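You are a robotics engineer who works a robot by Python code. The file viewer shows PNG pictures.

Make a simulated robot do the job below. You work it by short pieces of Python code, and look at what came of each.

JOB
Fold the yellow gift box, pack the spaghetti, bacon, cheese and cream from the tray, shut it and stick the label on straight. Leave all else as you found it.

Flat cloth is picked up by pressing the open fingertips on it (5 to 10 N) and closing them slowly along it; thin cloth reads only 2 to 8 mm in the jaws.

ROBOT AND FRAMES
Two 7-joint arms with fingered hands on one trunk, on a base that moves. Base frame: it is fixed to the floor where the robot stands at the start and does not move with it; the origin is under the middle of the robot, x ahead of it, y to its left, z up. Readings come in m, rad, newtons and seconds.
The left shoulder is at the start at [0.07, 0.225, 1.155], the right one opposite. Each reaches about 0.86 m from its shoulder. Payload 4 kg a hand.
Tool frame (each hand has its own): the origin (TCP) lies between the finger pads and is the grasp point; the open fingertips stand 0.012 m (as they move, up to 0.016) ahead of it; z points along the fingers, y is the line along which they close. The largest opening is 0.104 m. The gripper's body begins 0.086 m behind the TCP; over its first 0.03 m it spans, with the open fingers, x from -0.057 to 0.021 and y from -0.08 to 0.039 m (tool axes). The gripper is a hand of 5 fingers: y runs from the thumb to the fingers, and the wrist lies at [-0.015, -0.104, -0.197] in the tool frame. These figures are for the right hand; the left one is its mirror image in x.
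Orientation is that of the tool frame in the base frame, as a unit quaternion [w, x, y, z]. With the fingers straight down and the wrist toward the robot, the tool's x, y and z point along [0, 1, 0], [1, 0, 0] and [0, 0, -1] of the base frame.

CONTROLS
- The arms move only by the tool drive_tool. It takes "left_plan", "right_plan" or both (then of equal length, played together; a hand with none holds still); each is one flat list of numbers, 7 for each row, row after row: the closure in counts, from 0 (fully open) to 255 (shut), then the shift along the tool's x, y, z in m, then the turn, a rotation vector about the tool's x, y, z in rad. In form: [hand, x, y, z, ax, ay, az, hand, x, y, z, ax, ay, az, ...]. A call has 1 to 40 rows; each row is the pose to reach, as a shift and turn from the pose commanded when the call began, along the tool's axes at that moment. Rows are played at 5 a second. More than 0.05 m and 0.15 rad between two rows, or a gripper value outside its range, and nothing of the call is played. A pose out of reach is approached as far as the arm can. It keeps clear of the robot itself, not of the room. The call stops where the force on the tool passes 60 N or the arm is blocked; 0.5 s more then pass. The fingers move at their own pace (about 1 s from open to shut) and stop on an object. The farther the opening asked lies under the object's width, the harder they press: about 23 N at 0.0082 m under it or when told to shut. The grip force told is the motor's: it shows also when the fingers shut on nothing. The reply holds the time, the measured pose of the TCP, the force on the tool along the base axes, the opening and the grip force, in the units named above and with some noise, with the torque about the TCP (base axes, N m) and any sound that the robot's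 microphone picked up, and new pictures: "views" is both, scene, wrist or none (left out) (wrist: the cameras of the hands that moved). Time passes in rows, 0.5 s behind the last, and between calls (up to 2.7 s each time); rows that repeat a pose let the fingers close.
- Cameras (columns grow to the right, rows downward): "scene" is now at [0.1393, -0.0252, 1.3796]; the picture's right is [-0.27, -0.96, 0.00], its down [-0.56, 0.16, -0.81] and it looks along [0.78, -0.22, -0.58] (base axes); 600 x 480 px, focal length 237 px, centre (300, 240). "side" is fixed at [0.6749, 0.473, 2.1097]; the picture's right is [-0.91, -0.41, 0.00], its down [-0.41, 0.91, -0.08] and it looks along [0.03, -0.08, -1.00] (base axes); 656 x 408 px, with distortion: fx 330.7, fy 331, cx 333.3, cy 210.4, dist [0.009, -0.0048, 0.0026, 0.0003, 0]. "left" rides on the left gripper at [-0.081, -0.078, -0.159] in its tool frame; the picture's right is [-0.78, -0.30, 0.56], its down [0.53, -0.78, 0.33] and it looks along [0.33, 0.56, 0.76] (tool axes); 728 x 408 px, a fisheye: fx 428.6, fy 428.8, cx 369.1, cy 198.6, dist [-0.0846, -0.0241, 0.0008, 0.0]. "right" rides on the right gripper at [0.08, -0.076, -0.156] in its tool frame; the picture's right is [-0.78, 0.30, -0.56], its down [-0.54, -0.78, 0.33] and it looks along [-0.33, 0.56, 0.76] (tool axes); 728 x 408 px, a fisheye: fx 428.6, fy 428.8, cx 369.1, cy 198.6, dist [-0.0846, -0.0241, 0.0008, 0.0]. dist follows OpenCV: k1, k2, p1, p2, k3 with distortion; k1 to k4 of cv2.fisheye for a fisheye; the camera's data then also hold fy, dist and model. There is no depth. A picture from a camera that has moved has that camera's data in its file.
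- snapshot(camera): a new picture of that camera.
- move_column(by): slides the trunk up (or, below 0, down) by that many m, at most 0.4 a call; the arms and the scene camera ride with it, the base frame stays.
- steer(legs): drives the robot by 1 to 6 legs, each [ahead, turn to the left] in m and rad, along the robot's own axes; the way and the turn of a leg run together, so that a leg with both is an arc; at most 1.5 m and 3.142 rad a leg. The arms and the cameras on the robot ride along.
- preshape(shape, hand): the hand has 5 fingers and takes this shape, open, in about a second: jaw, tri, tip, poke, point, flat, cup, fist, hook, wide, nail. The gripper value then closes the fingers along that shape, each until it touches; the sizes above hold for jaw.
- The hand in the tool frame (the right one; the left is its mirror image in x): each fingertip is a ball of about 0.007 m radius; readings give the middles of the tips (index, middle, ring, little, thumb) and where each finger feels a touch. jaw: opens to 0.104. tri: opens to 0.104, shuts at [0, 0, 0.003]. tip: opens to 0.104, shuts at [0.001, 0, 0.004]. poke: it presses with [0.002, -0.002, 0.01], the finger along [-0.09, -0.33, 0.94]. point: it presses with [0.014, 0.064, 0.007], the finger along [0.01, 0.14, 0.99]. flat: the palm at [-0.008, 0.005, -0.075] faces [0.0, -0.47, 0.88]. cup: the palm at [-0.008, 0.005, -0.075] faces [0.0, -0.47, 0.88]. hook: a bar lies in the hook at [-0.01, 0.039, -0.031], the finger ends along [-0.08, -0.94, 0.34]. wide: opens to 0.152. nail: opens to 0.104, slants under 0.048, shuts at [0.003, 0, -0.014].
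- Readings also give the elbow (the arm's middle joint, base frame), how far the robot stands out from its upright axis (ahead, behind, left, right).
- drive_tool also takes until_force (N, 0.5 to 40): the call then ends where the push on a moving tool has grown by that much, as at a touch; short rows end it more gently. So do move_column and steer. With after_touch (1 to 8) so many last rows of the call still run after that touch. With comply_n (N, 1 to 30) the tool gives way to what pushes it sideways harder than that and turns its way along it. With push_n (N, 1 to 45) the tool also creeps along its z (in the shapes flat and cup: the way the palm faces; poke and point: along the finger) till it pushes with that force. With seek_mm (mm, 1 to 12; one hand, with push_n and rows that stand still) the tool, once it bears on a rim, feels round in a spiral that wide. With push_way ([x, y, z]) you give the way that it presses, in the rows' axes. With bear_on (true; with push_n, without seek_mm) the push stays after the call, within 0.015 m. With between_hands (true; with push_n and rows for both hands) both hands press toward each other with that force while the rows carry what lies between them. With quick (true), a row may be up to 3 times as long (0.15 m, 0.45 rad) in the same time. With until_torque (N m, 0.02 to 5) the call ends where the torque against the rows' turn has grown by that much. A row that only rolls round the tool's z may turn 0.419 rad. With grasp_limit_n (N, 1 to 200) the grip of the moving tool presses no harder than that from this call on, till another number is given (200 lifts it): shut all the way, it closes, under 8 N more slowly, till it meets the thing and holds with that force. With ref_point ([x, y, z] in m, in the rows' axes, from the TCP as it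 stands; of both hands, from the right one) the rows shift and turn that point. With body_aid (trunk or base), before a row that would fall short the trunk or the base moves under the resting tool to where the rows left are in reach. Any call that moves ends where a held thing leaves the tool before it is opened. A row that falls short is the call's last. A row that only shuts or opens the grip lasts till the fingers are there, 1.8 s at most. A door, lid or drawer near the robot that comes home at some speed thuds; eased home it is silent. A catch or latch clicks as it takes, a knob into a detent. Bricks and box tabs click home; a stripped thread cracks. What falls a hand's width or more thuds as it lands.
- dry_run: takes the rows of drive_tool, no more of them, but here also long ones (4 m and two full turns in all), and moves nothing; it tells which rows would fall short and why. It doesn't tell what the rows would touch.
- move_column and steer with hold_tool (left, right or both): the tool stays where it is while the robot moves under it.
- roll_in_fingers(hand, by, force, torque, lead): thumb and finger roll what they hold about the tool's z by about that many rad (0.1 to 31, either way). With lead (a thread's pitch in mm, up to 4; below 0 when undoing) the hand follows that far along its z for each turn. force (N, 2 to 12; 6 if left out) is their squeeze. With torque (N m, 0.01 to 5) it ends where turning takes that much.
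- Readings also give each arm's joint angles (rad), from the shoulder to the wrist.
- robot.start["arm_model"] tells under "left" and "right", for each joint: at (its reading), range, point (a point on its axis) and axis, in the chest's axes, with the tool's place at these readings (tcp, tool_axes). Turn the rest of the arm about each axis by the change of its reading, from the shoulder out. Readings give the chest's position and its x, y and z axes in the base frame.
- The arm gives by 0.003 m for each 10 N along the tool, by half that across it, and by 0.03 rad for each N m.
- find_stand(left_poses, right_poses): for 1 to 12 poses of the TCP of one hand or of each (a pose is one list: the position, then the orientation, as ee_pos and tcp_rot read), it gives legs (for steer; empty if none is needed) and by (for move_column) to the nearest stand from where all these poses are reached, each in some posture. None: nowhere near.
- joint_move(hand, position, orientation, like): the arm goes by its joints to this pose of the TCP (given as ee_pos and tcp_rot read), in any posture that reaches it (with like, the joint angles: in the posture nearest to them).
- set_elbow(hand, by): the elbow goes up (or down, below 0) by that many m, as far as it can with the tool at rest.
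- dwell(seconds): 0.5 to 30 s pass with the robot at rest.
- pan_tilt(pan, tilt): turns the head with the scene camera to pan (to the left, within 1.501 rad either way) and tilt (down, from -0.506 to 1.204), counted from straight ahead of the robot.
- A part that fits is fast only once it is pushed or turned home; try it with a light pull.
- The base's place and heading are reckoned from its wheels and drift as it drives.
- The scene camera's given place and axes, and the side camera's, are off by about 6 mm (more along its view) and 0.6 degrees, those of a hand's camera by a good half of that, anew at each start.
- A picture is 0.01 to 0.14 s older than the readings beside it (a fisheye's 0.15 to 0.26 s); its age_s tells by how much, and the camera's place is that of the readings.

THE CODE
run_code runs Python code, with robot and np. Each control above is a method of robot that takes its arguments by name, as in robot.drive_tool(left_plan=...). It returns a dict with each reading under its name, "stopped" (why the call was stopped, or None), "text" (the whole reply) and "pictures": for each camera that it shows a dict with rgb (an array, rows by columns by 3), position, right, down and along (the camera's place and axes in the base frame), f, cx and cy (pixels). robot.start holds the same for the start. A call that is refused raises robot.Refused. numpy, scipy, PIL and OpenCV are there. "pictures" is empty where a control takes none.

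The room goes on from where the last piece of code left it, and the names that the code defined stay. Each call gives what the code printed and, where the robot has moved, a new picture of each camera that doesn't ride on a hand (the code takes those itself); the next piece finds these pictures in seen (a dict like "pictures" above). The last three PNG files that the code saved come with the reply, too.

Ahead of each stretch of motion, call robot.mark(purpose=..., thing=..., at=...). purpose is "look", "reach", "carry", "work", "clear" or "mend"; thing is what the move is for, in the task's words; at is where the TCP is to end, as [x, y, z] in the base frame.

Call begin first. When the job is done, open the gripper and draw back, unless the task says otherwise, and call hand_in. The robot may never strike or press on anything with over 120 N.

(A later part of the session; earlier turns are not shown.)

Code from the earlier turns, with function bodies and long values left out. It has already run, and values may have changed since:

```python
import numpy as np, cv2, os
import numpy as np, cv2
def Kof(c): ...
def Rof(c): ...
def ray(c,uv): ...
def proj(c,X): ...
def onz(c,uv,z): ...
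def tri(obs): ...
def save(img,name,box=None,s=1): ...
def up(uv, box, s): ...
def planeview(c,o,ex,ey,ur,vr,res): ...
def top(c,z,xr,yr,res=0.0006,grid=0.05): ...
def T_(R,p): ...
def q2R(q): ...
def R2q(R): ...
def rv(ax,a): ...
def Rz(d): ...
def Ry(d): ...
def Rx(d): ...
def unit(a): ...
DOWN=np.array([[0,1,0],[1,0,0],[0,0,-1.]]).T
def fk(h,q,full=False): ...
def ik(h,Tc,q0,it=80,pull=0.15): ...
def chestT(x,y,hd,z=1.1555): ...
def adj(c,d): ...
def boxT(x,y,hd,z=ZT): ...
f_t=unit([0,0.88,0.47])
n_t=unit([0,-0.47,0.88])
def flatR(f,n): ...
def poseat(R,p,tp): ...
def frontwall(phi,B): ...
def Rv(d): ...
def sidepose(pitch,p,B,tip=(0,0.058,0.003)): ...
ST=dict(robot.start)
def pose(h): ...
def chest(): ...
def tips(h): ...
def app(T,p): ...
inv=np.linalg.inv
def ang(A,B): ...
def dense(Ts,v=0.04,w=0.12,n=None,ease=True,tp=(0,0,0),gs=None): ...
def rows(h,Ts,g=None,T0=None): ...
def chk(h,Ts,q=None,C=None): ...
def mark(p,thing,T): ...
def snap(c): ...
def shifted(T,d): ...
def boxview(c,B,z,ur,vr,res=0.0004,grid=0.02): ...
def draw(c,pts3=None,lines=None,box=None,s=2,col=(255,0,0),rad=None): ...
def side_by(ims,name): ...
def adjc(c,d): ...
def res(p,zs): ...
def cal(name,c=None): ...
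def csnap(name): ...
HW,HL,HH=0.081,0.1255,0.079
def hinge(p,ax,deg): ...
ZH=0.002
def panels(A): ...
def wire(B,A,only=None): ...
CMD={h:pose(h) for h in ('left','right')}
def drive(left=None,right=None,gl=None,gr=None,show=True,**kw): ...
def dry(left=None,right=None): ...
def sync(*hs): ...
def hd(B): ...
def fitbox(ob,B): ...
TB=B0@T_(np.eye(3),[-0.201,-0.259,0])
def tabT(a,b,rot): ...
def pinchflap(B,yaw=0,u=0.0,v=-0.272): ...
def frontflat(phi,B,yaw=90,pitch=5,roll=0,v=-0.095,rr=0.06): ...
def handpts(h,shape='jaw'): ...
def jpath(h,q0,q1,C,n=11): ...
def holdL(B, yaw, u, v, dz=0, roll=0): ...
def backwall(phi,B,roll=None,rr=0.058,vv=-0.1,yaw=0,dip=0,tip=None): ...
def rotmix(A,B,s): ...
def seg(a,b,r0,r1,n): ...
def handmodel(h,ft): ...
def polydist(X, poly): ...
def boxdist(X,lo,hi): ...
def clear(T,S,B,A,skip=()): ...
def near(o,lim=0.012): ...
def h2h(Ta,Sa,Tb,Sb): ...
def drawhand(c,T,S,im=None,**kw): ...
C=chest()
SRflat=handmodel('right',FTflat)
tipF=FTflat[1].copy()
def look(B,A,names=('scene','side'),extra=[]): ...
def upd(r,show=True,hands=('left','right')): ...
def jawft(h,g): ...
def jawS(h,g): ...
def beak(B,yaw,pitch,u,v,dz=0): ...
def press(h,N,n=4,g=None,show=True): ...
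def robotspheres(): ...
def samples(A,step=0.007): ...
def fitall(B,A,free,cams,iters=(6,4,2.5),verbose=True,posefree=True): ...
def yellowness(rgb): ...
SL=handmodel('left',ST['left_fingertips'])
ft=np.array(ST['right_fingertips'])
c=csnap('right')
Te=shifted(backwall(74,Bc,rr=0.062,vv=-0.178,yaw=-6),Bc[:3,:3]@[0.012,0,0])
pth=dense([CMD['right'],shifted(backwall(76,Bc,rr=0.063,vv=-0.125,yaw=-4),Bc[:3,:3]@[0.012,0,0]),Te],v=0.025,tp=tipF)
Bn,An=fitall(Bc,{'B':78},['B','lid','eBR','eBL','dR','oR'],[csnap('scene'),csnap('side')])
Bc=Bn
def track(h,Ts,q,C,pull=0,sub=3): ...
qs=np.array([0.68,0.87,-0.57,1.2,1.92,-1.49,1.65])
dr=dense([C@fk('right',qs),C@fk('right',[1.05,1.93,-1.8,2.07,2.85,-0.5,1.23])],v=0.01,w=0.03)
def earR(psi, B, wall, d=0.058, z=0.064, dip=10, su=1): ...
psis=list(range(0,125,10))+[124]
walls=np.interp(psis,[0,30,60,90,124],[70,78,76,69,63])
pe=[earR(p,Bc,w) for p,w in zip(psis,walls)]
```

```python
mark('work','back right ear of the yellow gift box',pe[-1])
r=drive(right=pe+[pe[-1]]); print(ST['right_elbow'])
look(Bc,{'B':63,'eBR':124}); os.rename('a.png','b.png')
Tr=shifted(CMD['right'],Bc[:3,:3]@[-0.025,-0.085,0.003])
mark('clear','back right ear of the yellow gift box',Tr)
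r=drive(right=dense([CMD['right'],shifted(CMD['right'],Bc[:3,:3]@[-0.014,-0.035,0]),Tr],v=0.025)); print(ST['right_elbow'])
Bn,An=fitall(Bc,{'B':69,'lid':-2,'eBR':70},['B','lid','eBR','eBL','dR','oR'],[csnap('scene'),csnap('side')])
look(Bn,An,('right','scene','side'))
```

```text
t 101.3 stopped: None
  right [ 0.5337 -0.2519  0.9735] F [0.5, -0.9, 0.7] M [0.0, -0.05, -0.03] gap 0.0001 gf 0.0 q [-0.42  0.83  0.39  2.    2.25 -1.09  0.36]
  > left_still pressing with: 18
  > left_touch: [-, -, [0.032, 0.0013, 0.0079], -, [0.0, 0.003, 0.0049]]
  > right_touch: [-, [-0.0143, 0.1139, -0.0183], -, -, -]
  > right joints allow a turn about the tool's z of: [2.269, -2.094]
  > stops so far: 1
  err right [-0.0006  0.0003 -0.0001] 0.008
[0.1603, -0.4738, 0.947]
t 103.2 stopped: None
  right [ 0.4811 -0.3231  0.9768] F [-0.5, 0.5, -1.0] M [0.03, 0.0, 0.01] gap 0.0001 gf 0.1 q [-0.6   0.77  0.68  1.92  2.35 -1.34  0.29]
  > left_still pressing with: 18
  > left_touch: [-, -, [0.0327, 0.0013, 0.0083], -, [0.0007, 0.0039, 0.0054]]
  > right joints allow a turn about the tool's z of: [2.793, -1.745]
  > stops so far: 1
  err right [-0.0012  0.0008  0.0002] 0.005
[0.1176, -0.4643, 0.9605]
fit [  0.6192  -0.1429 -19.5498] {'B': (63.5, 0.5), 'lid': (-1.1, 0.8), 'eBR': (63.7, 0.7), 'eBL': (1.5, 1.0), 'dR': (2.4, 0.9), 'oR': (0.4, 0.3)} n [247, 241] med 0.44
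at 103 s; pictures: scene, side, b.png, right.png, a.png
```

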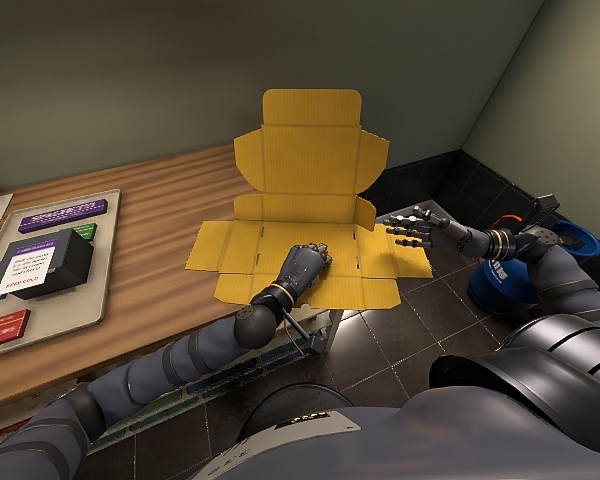

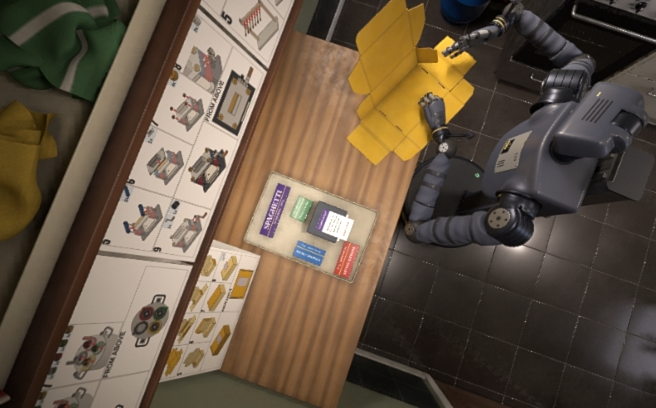

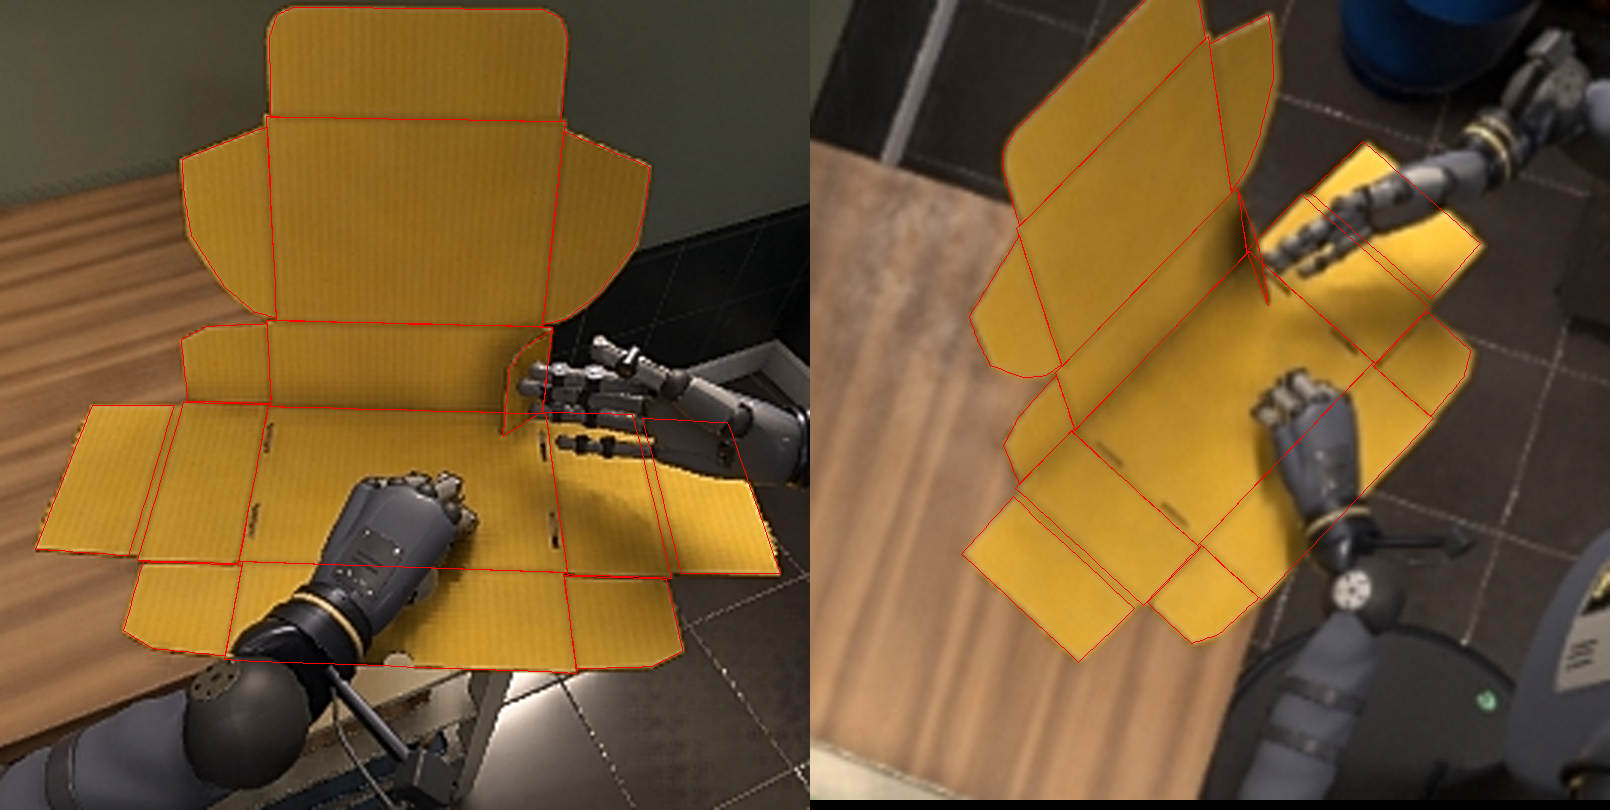

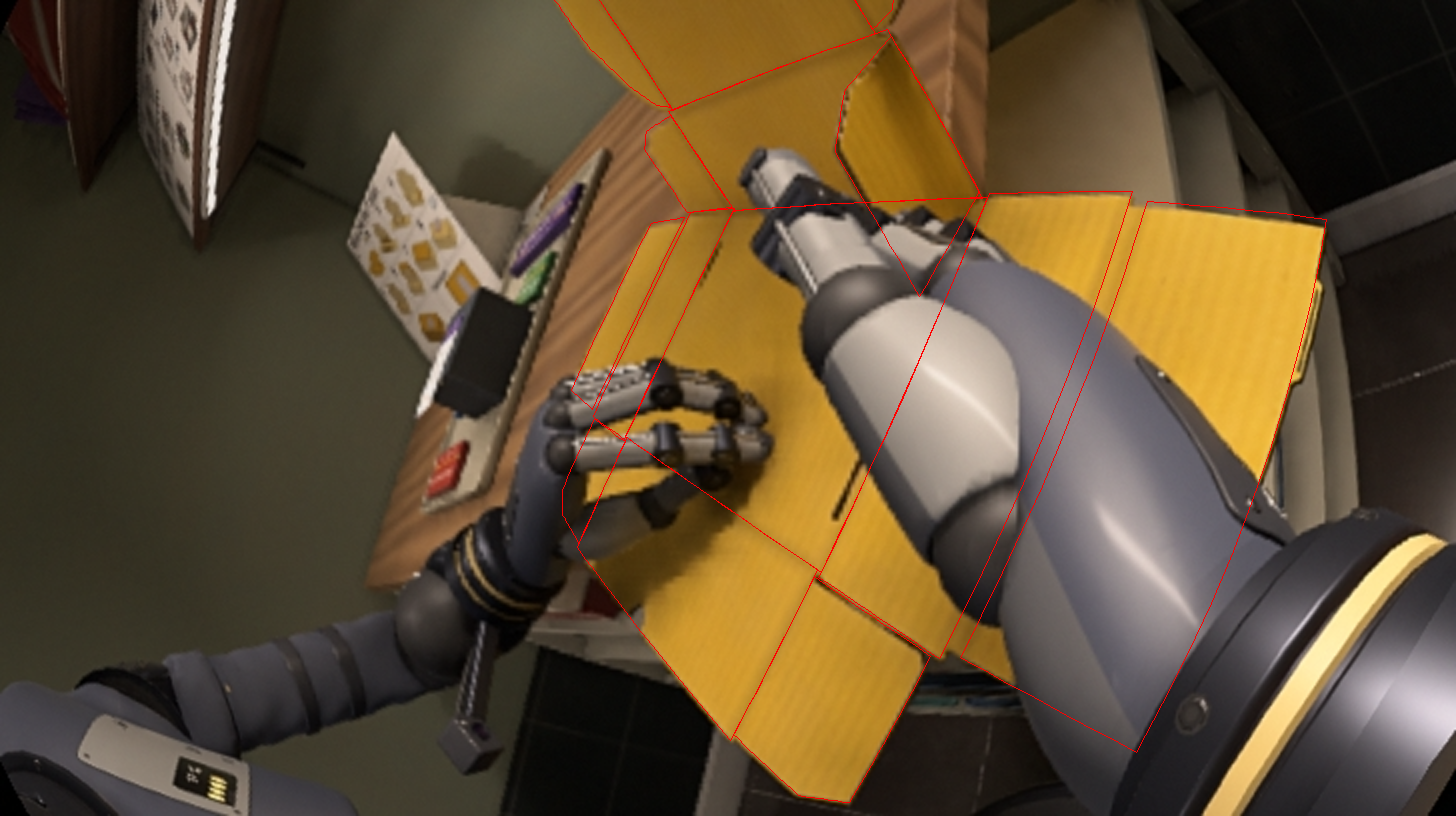

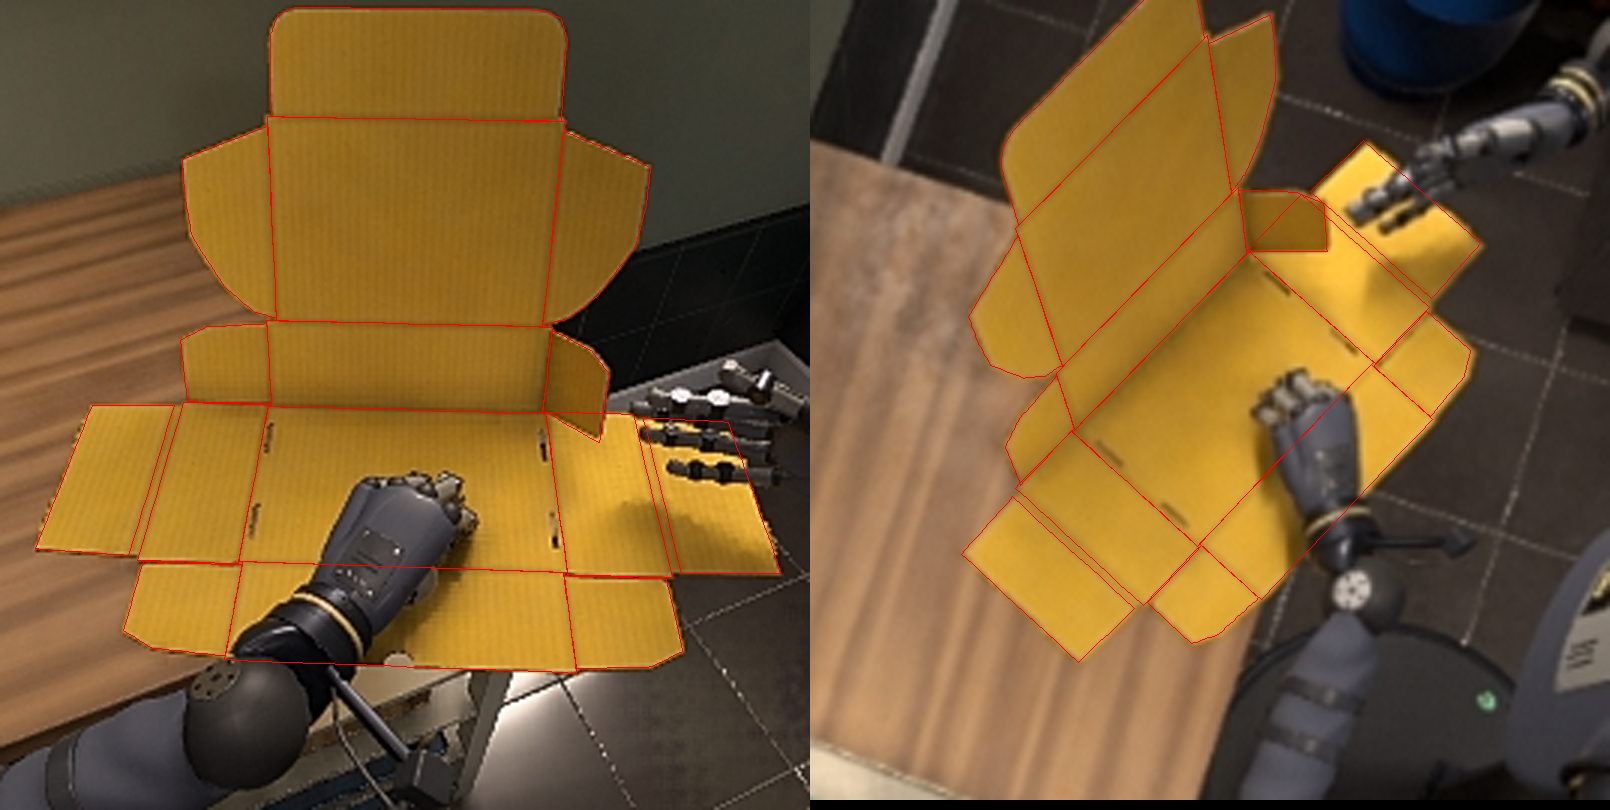

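```python
Bc=Bn; A={'B':63.5,'lid':-1,'eBR':63}
def frontR(phi,B,rr=0.058,vv=-0.095,off=0.009):
    a=np.radians(phi); r=np.array([-np.cos(a),0,np.sin(a)]); n=np.array([np.sin(a),0,np.cos(a)])
    s=np.clip(phi/90,0,1.1)
    f=np.array([0.22+0.08*s,0.96,0.06-0.22*s]); ro=np.radians(15+70*s); nh=np.array([-np.sin(ro),0,-np.cos(ro)])
    return B@poseat(flatR(f,nh),np.array([-HW,vv,ZH])+rr*r-off*n,tipF)
def earFR(psi,B,wall,d=0.058,z=0.062):
    a=np.radians(wall); r=np.array([-np.cos(a),0,np.sin(a)]); n=np.array([np.sin(a),0,np.cos(a)]); p=np.radians(psi); vv=np.array([0,1.,0])
    e=-vv*np.cos(p)+n*np.sin(p); ne=vv*np.sin(p)+n*np.cos(p)
    X=np.array([-HW,-0.1225,ZH])+d*e-0.0095*ne; X=X+r*(z-X[2])/r[2]
    return B@poseat(flatR([0.3-0.001*psi,0.96,-0.17],[-1,0,-0.08]),X,tipF)
F0=frontR(-12,Bc)
Wa=poseat(rotmix(CMD['right'],F0,0.15),app(Bc,[-0.09,-0.20,0.075]),tipF)
Wb=poseat(rotmix(CMD['right'],F0,0.45),app(Bc,[-0.195,-0.205,0.03]),tipF)
Wc=poseat(rotmix(CMD['right'],F0,0.9),app(Bc,[-0.19,-0.15,-0.03]),tipF)
pa=dense([CMD['right'],Wa,Wb,Wc,F0],tp=tipF,v=0.035)
for T in pa: print(app(inv(Bc)@T,tipF).round(3),near(clear(T,SRflat,Bc,A)))
phs=list(range(0,100,8))
pf=[frontR(p,Bc) for p in phs]
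for p,T in zip(phs,pf): print(p,near(clear(T,SRflat,Bc,{**A,'F':p})))
pe=[earFR(p,Bc,88) for p in range(0,101,20)]
for p,T in zip(range(0,101,20),pe): print('ear',p,near(clear(T,SRflat,Bc,{**A,'F':88,'eFR':p})))
q=chk('right',pa+pf+pe)
dry(right=pa+pf+pe)
dry(right=pa+pf[::3]+pe[::2]+[sidepose(pit,p,Bc) for pit,p in ((55,(0,-0.3,0.03)),(55,(0,-0.26,-0.02)),(35,(0,-0.135,0.14)),(0,(0,-0.1,0.035)))])
```

```text
[ 0.013 -0.185  0.07 ] 
[-0.016 -0.19   0.073] 
[-0.049 -0.195  0.075] 
[-0.081 -0.199  0.075] 
[-0.113 -0.203  0.072] 
[-0.15  -0.207  0.06 ] 
[-0.18  -0.209  0.045] 
[-0.195 -0.205  0.03 ] 
[-0.197 -0.197  0.017] 
[-0.198 -0.188  0.003] 
[-0.197 -0.179 -0.011] 
[-0.195 -0.169 -0.022] 
[-0.192 -0.157 -0.029] 
[-0.186 -0.143 -0.03 ] 
[-0.165 -0.121 -0.026] 
[-0.145 -0.103 -0.021] eFR:1(13) F:7(2)
[-0.136 -0.095 -0.019] eFR:-5(49) F:-1(2)
0 eFR:-12(15) F:-6(11)
8 eFR:-11(15) F:-6(11)
16 eFR:-11(14) F:-6(11)
24 eFR:-10(14) F:-6(11)
32 eFR:-11(13) F:-5(11)
40 eFR:-10(13) F:-5(11)
48 eFR:-9(13) F:-4(11)
56 eFR:-8(13) F:-4(11)
64 eFR:-6(13) F:-3(11)
72 eFR:-5(13) F:-2(11)
80 eFR:-4(13) F:-2(11)
88 eFR:-2(13) F:-1(11)
96 eFR:-1(13) F:-0(18)
ear 0 eFR:0(10)
ear 20 eFR:1(9)
ear 40 eFR:1(9)
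ear 60 eFR:1(9)
ear 80 eFR:1(9)
ear 100 eFR:1(9)
margins 0.56 0.49 0.41 0.34 0.26 0.2 0.16 0.16 0.19 0.22 0.26 0.28 0.3 0.31 0.37 0.37 0.36 0.32 0.3 0.28 0.27 0.26 0.25 0.25 0.25 0.26 0.27 0.28 0.3 0.31 0.29 0.29 0.31 0.34 0.38 0.41 q [-0.38  0.78  0.5   1.91  2.24 -1.59  0.18]
dry: every row is in reach
right fingertips at the last pose, as now bent (base frame): [[0.541, -0.252, 0.964], [0.555, -0.25, 0.941], [0.55, -0.262, 0.921], [0.534, -0.286, 0.905], [0.526, -0.287, 1.002]]
dry: every row is in reach
right fingertips at the last pose, as now bent (base frame): [[0.584, -0.203, 0.937], [0.61, -0.196, 0.938], [0.628, -0.211, 0.942], [0.64, -0.241, 0.951], [0.544, -0.226, 0.965]]
at 103 s; pictures: scene, side
```

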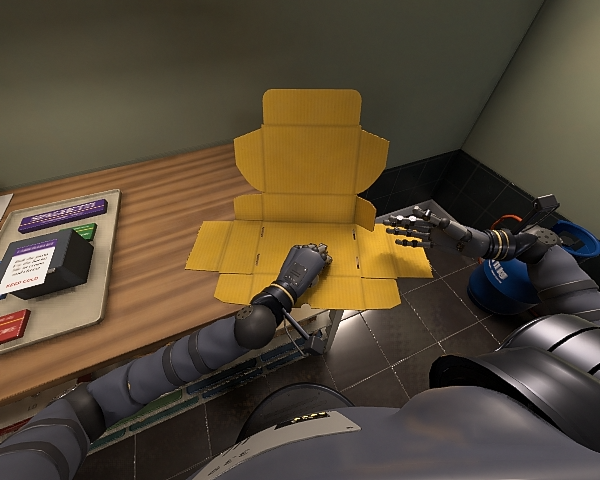

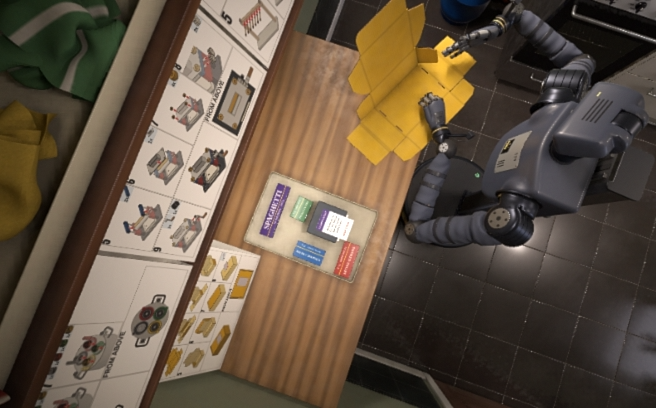

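```python
def frontR(phi,B,rr=0.058,vv=-0.09,off=0.0095):
    a=np.radians(phi); r=np.array([-np.cos(a),0,np.sin(a)]); n=np.array([np.sin(a),0,np.cos(a)])
    s=np.clip(phi/90,0,1.1)
    f=np.array([0.22+0.10*s,0.96,0.2-0.34*s]); ro=np.radians(12+72*s); nh=np.array([-np.sin(ro),0,-np.cos(ro)])
    return B@poseat(flatR(f,nh),np.array([-HW,vv,ZH])+rr*r-off*n,tipF)
F0=shifted(frontR(0,Bc),[0,0,-0.018])
Wa=poseat(rotmix(CMD['right'],F0,0.15),app(Bc,[-0.09,-0.20,0.075]),tipF)
Wb=poseat(rotmix(CMD['right'],F0,0.45),app(Bc,[-0.195,-0.2,0.03]),tipF)
Wc=poseat(rotmix(CMD['right'],F0,0.9),app(Bc,[-0.185,-0.145,-0.035]),tipF)
pa=dense([CMD['right'],Wa,Wb,Wc,F0],tp=tipF,v=0.035)
HF=holdL(Bc,-75,0.018,-0.002)
sync('left'); T0=CMD['left']
Hm=poseat(rotmix(T0,HF,0.5),app(Bc,[-0.025,0.01,0.05]),[0,0,0.003])
pl,g=dense([T0,shifted(T0,[0,0,0.03]),Hm,shifted(HF,[0,0,0.02])],n=len(pa),gs=[255,255,150,0])
g=[255 if x>215 else x for x in g]
for Tl,Tr,gg in zip(pl,pa,g): print(app(inv(Bc)@Tr,tipF).round(3),near(clear(Tr,SRflat,Bc,A)),'|',int(gg),near(clear(Tl,jawS('left',gg),Bc,A)),h2h(Tr,SRflat,Tl,jawS('left',gg)).round(3))
pf=[frontR(p,Bc) for p in phs]
for p,T in list(zip(phs,pf))[::2]: print(p,near(clear(T,SRflat,Bc,{**A,'F':p})),h2h(T,SRflat,HF,jawS('left',0)).round(3))
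dry(left=pl,right=pa); dry(right=pa+pf)
```

```text
[ 0.014 -0.185  0.07 ]  | 255 floor:3(36) table:6(36) 0.138
[-0.014 -0.19   0.073]  | 255  0.132
[-0.045 -0.195  0.074]  | 255  0.133
[-0.075 -0.199  0.075]  | 255  0.142
[-0.104 -0.201  0.074]  | 212  0.158
[-0.138 -0.204  0.065]  | 198  0.183
[-0.169 -0.206  0.051]  | 184  0.212
[-0.19  -0.203  0.037]  | 170  0.234
[-0.196 -0.196  0.025]  | 156  0.242
[-0.197 -0.189  0.011]  | 139  0.244
[-0.196 -0.181 -0.003]  | 119  0.245
[-0.195 -0.173 -0.016]  | 99  0.244
[-0.191 -0.163 -0.027]  | 79  0.24
[-0.188 -0.152 -0.034]  | 59  0.232
[-0.182 -0.138 -0.035]  | 39  0.218
[-0.163 -0.116 -0.032]  | 19  0.189
[-0.146 -0.098 -0.028]  | 5  0.163
[-0.139 -0.09  -0.025] eFR:11(4) F:11(3) | 0  0.152
0 eFR:-6(13) F:-4(12) 0.141
16 eFR:-6(13) F:-4(12) 0.141
32 eFR:-6(13) F:-4(12) 0.139
48 eFR:-5(13) F:-3(12) 0.135
64 eFR:-4(13) F:-2(12) 0.128
80 eFR:-2(13) F:-1(12) 0.117
96 F:-0(18) eFR:1(13) 0.105
dry: every row is in reach
left fingertips at the last pose, as now bent (base frame): [[0.623, -0.098, 0.898], [0.641, -0.1, 0.899], [0.658, -0.096, 0.902], [0.673, -0.097, 0.914], [0.632, -0.095, 0.904]]
right fingertips at the last pose, as now bent (base frame): [[0.431, -0.179, 0.85], [0.457, -0.182, 0.855], [0.471, -0.2, 0.849], [0.475, -0.231, 0.836], [0.383, -0.203, 0.855]]
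dry: every row is in reach
right fingertips at the last pose, as now bent (base frame): [[0.496, -0.201, 0.963], [0.509, -0.2, 0.94], [0.502, -0.211, 0.92], [0.482, -0.232, 0.903], [0.476, -0.235, 1.0]]
at 103 s; pictures: scene, side
```

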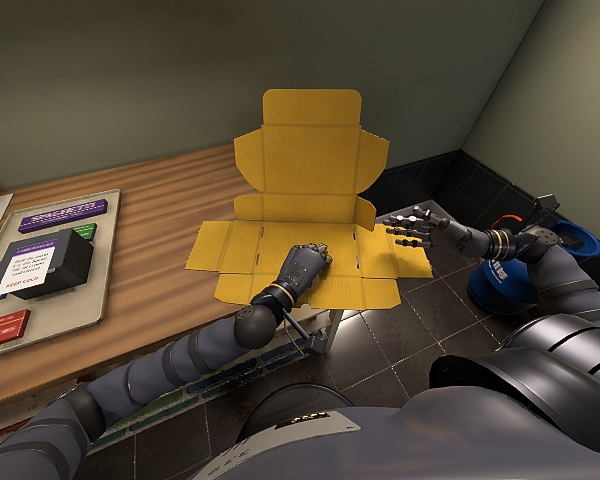

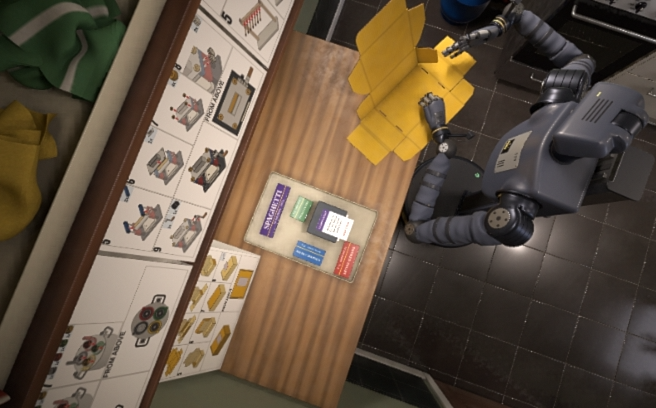

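```python
def elbows(h,Ts,q=None):
    C=chest(); q=np.array(ST[h+'_joint angles']) if q is None else q; mn=9
    for qq,e,m in track(h,Ts,q,C,0.01):
        pp=app(C,fk(h,qq,True)[1]); X=np.array([s[:3] for s in seg(pp[3],pp[5],0,0,6)]); rad=np.linspace(0.06,0.048,6)
        mn=min(mn,(boxdist(app(inv(TB),X),[0,0,-0.03],[0.65,1.3,0])-rad).min())
    print(h,'elbow end',pp[3].round(3),'forearm-table',round(mn,3),'q',qq.round(2),'m',round(m,2)); return mn
if elbows('left',pl+[HF])>0.015:
    mark('reach','front wall of the yellow gift box',F0)
    r=drive(left=pl,right=pa,gl=g); print(ST['left_elbow'],ST['right_elbow']); sync('left')
    mark('reach','floor of the yellow gift box',HF)
    pl2=dense([CMD['left'],shifted(HF,[0,0,0.001])],v=0.006,ease=False); pl2+=[pl2[-1]]*3
    r=drive(left=pl2,push_n=14,bear_on=True)
    Bn,An=fitall(Bc,A,['B','lid','eBR','F'],[csnap('scene'),csnap('side')])
    print(app(inv(Bn),tips('left')))
    look(Bn,An,('left','right','scene','side'))
```

```text
left elbow end [0.552 0.302 1.15 ] forearm-table -0.003 q [ 1.57  0.29 -1.76  1.59  1.87 -0.77 -0.5 ] m 0.69
at 103 s; pictures: none, as the robot has not moved
```

```python
def elbows(h,Ts,q=None,pr=False):
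    C=chest(); q=np.array(ST[h+'_joint angles']) if q is None else q; mn=9; o=[]
    for qq,e,m in track(h,Ts,q,C,0.01):
        pp=app(C,fk(h,qq,True)[1]); X=np.array([s[:3] for s in seg(pp[3],pp[5],0,0,6)]); rad=np.linspace(0.06,0.048,6)
        d=(boxdist(app(inv(TB),X),[0,0,-0.03],[0.65,1.3,0])-rad).min(); mn=min(mn,d); o.append(int(d*1000))
        if pr: print(pp[3].round(3),qq.round(2),int(d*1000))
    print(h,'elbow end',pp[3].round(3),'forearm-table',o,'q',qq.round(2),'m',round(m,2)); return mn
elbows('left',pl)
Ha=poseat(Bc[:3,:3]@Rz(-30)@Ry(-12)@DOWN,app(Bc,[-0.045,-0.02,0.06]),[0,0,0.003])
Hb=poseat(Bc[:3,:3]@Rz(-52)@Ry(-2)@DOWN,app(Bc,[-0.02,0.02,0.06]),[0,0,0.003])
pl,g=dense([T0,shifted(T0,[0,0,0.03]),Ha,Hb,shifted(HF,[0,0,0.02])],n=len(pa),gs=[255,255,190,90,0]); g=[255 if x>215 else x for x in g]
mn=elbows('left',pl); print(max(ang(a,b) for a,b in zip(pl,pl[1:])))
```

```text
left elbow end [0.551 0.304 1.162] forearm-table [13, 5, -3, 5, 26, 52, 80, 108, 137, 150, 158, 165, 171, 175, 179, 181, 181, 181] q [ 1.6   0.3  -1.75  1.6   1.9  -0.8  -0.49] m 0.7
left elbow end [0.532 0.291 1.036] forearm-table [12, 0, -6, 0, 13, 27, 41, 54, 64, 74, 84, 93, 99, 100, 100, 98, 96, 95] q [ 1.17  0.25 -1.19  1.6   1.46 -1.24 -0.44] m 0.66
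0.09208510346927946
at 103 s; pictures: none, as the robot has not moved
```

```python
mark('reach','floor of the yellow gift box',HF)
r=upd(robot.set_elbow(hand='left',by=0.08),hands=('left',)); print(ST['left_elbow']); sync('left'); T0=CMD['left']
pl,g=dense([T0,shifted(T0,[0,0,0.03]),Ha,Hb,shifted(HF,[0,0,0.02])],n=len(pa),gs=[255,255,190,90,0]); g=[255 if x>215 else x for x in g]
if elbows('left',pl+[HF])>0.015:
    mark('reach','front wall of the yellow gift box',F0)
    r=drive(left=pl,right=pa,gl=g); print(ST['left_elbow'],ST['right_elbow']); sync('left')
    mark('reach','floor of the yellow gift box',HF)
    pl2=dense([CMD['left'],shifted(HF,[0,0,0.001])],v=0.006,ease=False); pl2+=[pl2[-1]]*3
    r=drive(left=pl2,push_n=14,bear_on=True)
    Bn,An=fitall(Bc,A,['B','lid','eBR','F'],[csnap('scene'),csnap('side')])
    print(app(inv(Bn),tips('left')))
    look(Bn,An,('left','right','scene','side'))
```

```text
t 104.3 stopped: None
  left [ 0.5592 -0.1627  0.8882] F [0.8, 2.3, 19.7] M [0.03, -0.22, 0.01] gap 0.0 gf 5.1 q [ 0.97  0.34 -1.74  2.08 -0.53 -0.89  1.5 ]
  > left_touch: [-, -, [0.0328, 0.0009, 0.009], -, [0.0002, 0.0034, 0.0037]]
  > stops so far: 1
[0.4922, 0.3202, 0.9733]
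left elbow end [0.548 0.306 1.116] forearm-table [41, 56, 78, 101, 123, 143, 162, 178, 189, 196, 201, 205, 208, 205, 199, 191, 184, 181, 161] q [ 1.44  0.3  -1.61  1.59  1.73 -0.89 -0.47] m 0.7
t 108.9 stopped: None
  left [ 0.6295 -0.091   0.9038] F [-0.4, -0.1, 0.4] M [0.0, -0.04, 0.02] gap 0.0993 gf 0.0 q [ 1.46  0.3  -1.59  1.58  1.75 -0.92 -0.45]
  right [ 0.3987 -0.2293  0.7759] F [0.1, 0.5, -0.7] M [-0.02, 0.0, 0.0] gap 0.0001 gf 0.1 q [-0.71  0.22  0.55  2.04  1.85 -1.45 -1.42]
  > left joints allow a turn about the tool's z of: [1.92, -3.316]
  > right joints allow a turn about the tool's z of: [1.396, -2.443]
  > stops so far: 1
  err left [ 0.0002 -0.0004 -0.0107] 0.022
  err right [-0.0021 -0.0027 -0.0008] 0.003
[0.5518, 0.3047, 1.1181] [0.0413, -0.3032, 0.8982]
t 110.4 stopped: None
  left [ 0.6291 -0.0924  0.8916] F [-0.6, 2.2, 13.9] M [-0.47, -0.05, -0.03] gap 0.0966 gf 0.1 q [ 1.43  0.31 -1.59  1.6   1.72 -0.88 -0.48]
  > left_mean force: [-0.57, 2.18, 14.25]
  > left_still pressing with: 14
  > left_touch: [-, [0.0096, 0.0622, 0.0113], -, -, [0.0007, -0.06, 0.0075]]
  > right_mean force: [0.18, -0.25, 0.08]
  > left joints allow a turn about the tool's z of: [2.094, -3.316]
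  > stops so far: 1
fit [  0.6186  -0.143  -19.5485] {'B': (63.8, 0.5), 'lid': (-1.7, 0.7), 'eBR': (63.9, 0.9), 'F': (2.5, 0.5)} n [257, 241] med 0.45
[[ 0.0006 -0.0075  0.0102]
 [ 0.0183 -0.0031  0.0104]
 [ 0.0354  0.001   0.0127]
 [ 0.0486  0.0076  0.0323]
 [-0.0221  0.1093  0.0082]]
at 112 s; pictures: scene, side, left.png, right.png, a.png
```

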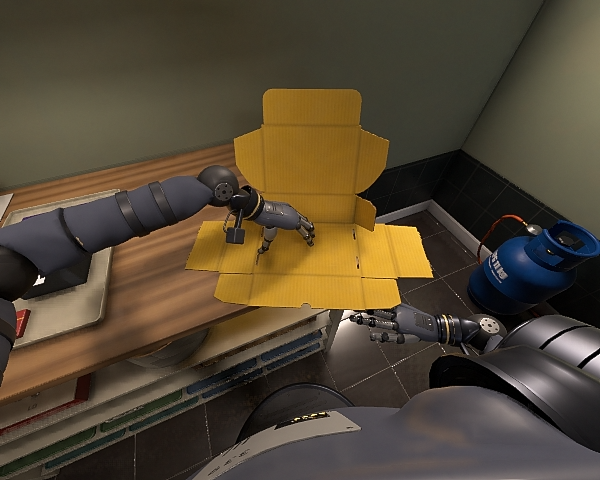

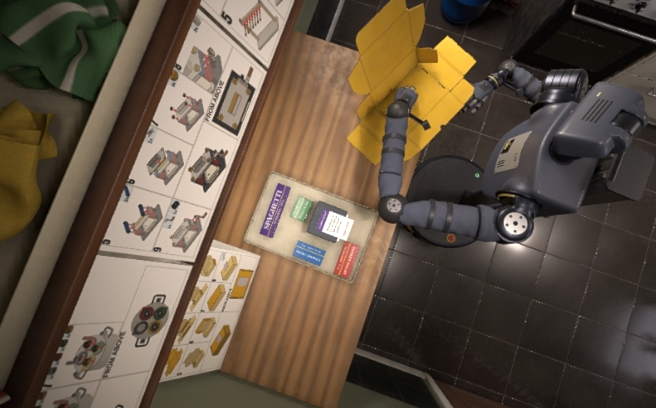

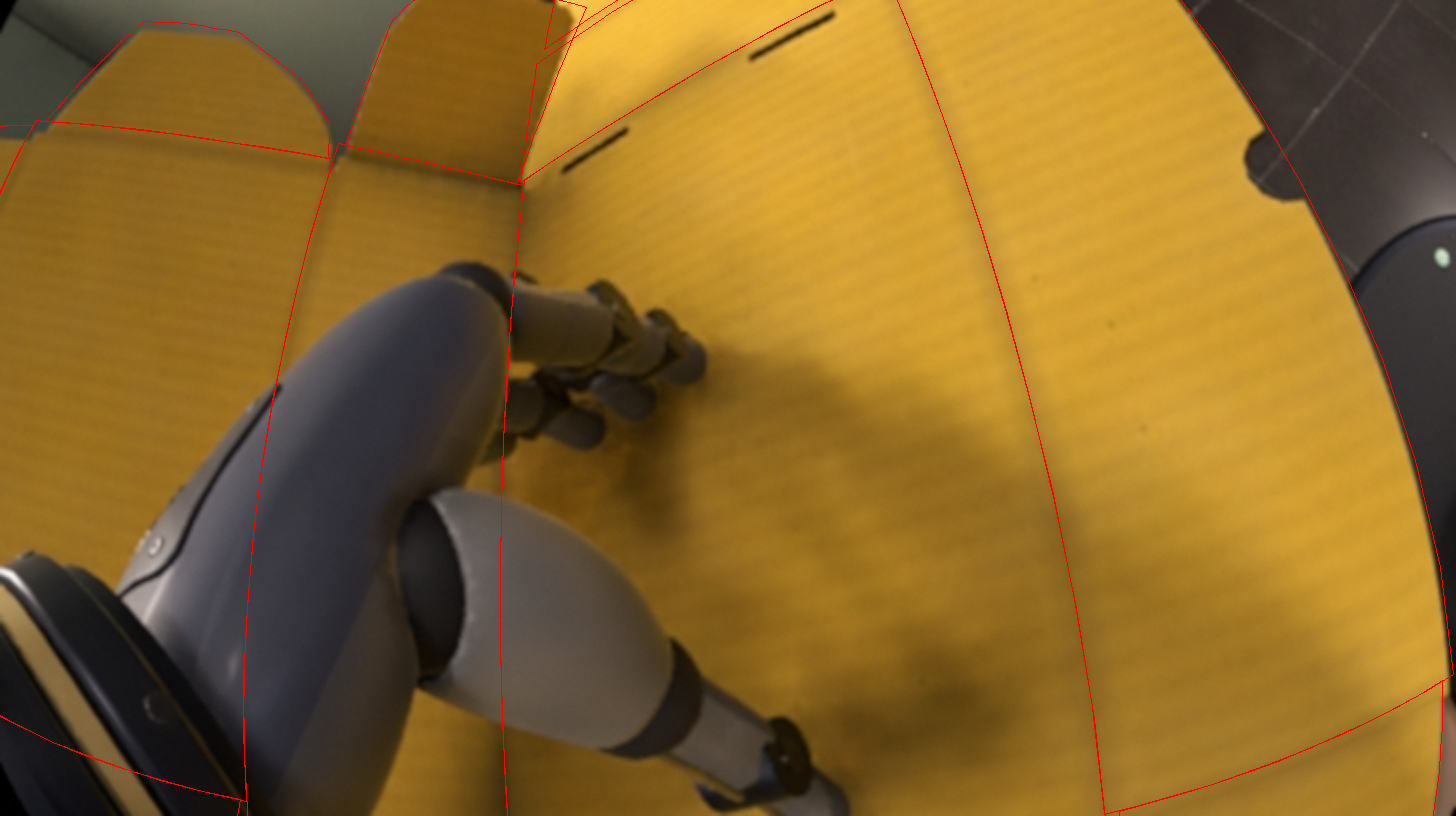

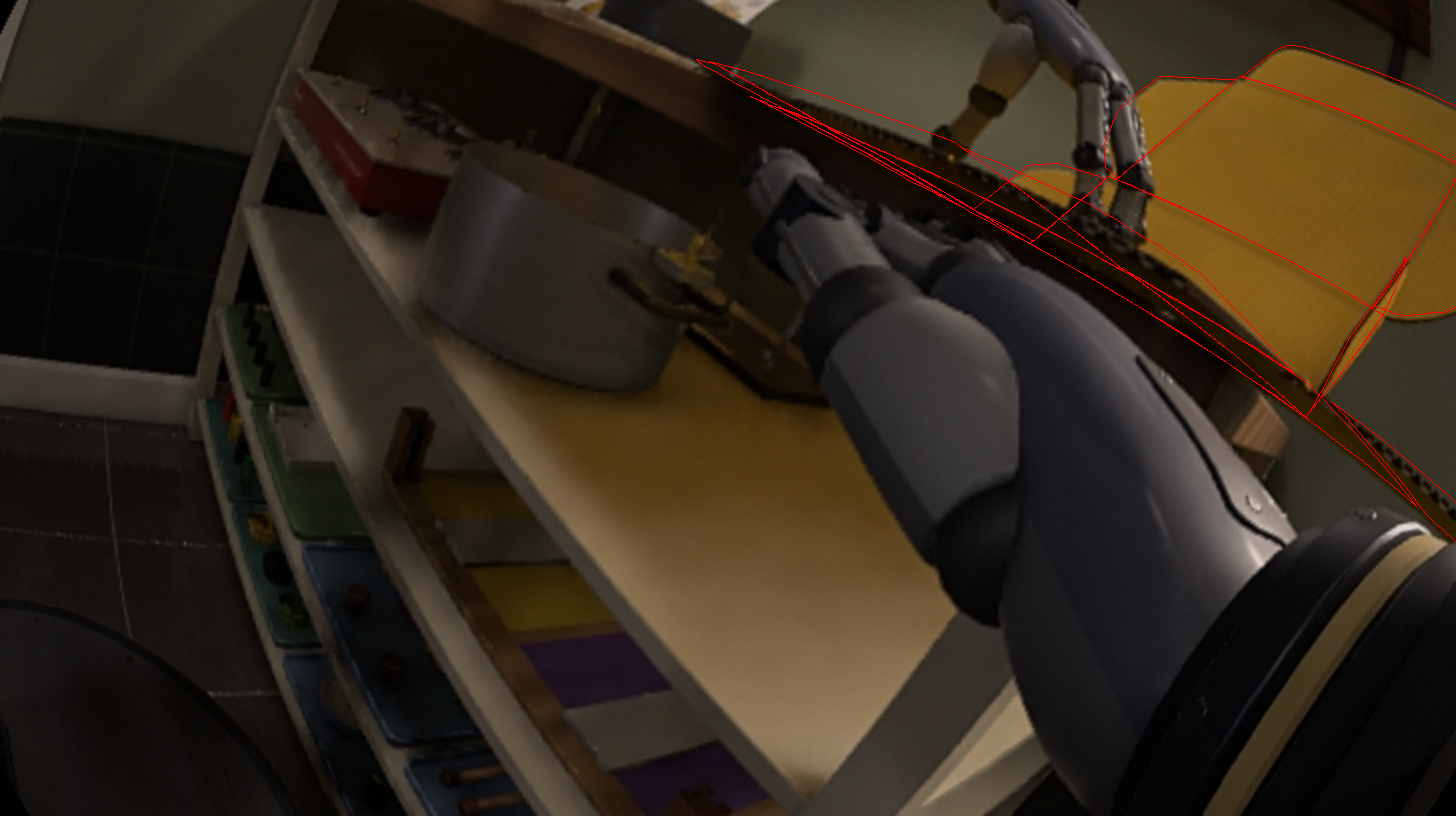

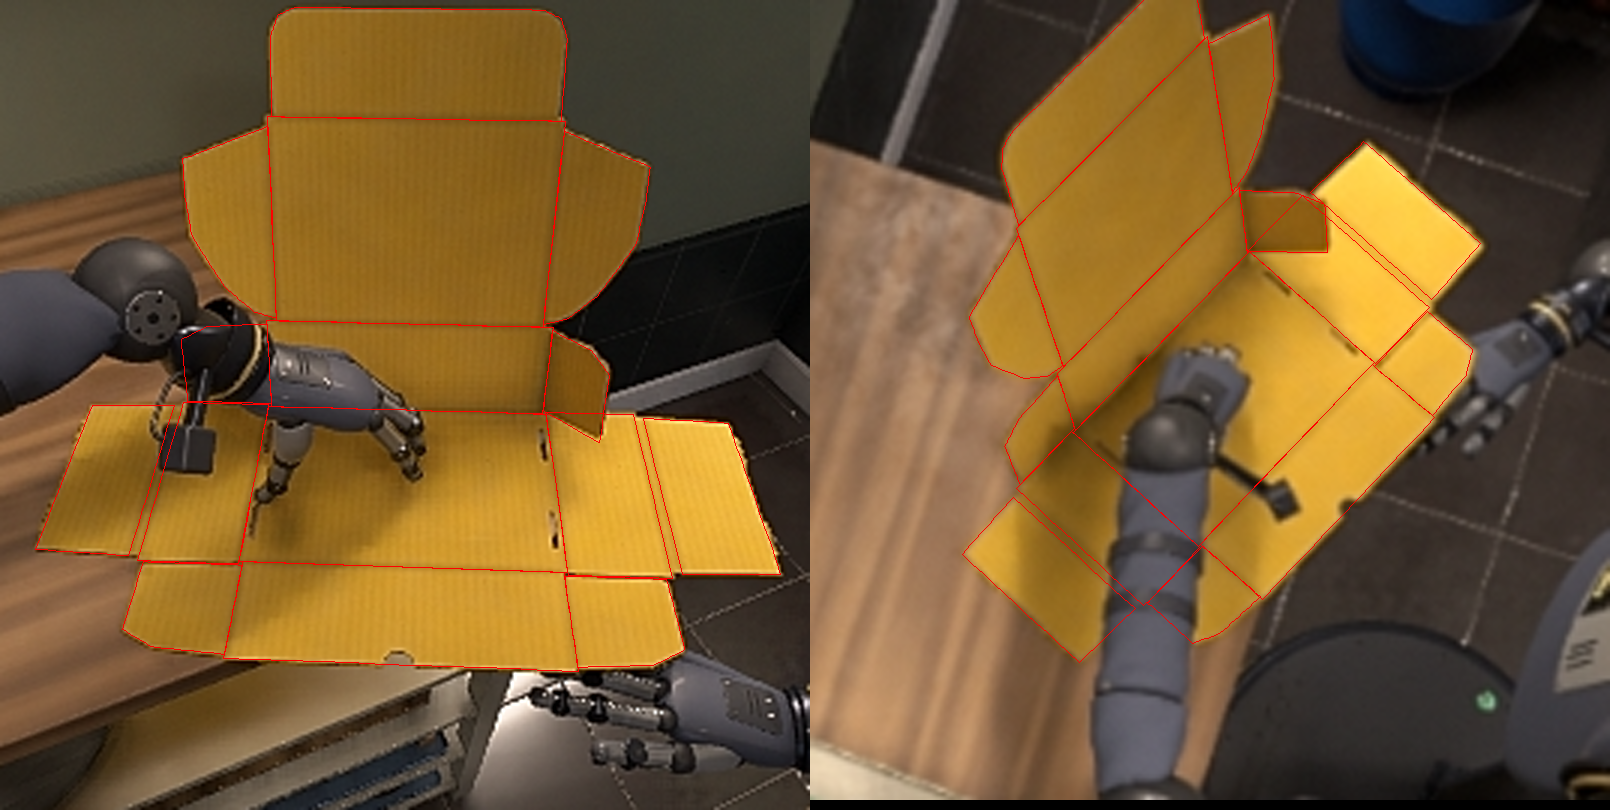

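```python
Bc=Bn; A={'B':63.8,'lid':-1.5,'eBR':63}
SL=handmodel('left',ST['left_fingertips'])
phs=[0,8,17,27,37,47,57,67,77,87,96,104,111,116,118]
pf=[frontR(p,Bc) for p in phs]
print(near(clear(pose('left'),SL,Bc,{**A,'F':120}),0.03),h2h(pf[-1],SRflat,pose('left'),SL), near(clear(pf[-1],SRflat,Bc,{**A,'F':118})))
pb=[frontR(p,Bc) for p in (113,104,96,90,85,81,77,73,70,67)]
mark('work','front wall of the yellow gift box',pf[-1])
r=drive(right=pf)
r=drive(right=pb)
Bn,An=fitall(Bc,{**A,'F':75},['B','lid','eBR','F','eFR','eFL'],[csnap('scene'),csnap('side')])
look(Bn,An,('left','scene','side'))
```

```text
floor:-2(36) table:1(36) F:2(42) oL:9(36) eFL:20(41) 0.09004981750812019 F:-7(18) eFR:-4(27) oR:10(27) floor:10(27)
t 115.0 stopped: None
  right [ 0.4219 -0.2281  0.9616] F [-3.3, 2.8, 1.2] M [0.13, -0.08, 0.29] gap 0.0001 gf 0.1 q [-0.67  0.74  0.55  2.17  2.26 -1.32  0.2 ]
  > left_still pressing with: 14
  > left_touch: [-, [0.0082, 0.0613, 0.0112], -, -, [-0.0024, -0.065, 0.007]]
  > right_touch: [-, [-0.0141, 0.1145, -0.0204], [-0.0376, 0.1007, -0.0286], -, -]
  > right joints allow a turn about the tool's z of: [2.967, -2.094]
  > stops so far: 1
  err right [-0.0053  0.0004  0.0016] 0.02
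t 118.3 stopped: None
  right [ 0.3786 -0.2194  0.9171] F [-1.0, 0.4, -0.6] M [0.0, -0.03, 0.03] gap 0.0001 gf 0.1 q [-0.75  0.55  0.61  2.25  2.1  -1.42 -0.23]
  > left_still pressing with: 14
  > left_touch: [-, [0.008, 0.0629, 0.0104], -, -, [-0.0034, -0.0631, 0.0082]]
  > right_touch: [-, [-0.0104, 0.0995, -0.0385], -, -, -]
  > right joints allow a turn about the tool's z of: [0.873, -2.967]
  > stops so far: 1
  err right [-0.0021  0.      0.0005] 0.007
fit [  0.6247  -0.1475 -17.8104] {'B': (66.3, 0.5), 'lid': (-4.4, 0.7), 'eBR': (62.6, 1.1), 'F': (59.9, 0.2), 'eFR': (1.8, 0.4), 'eFL': (0.2, 0.4)} n [368, 227] med 0.58
at 120 s; pictures: scene, side, left.png, a.png
```

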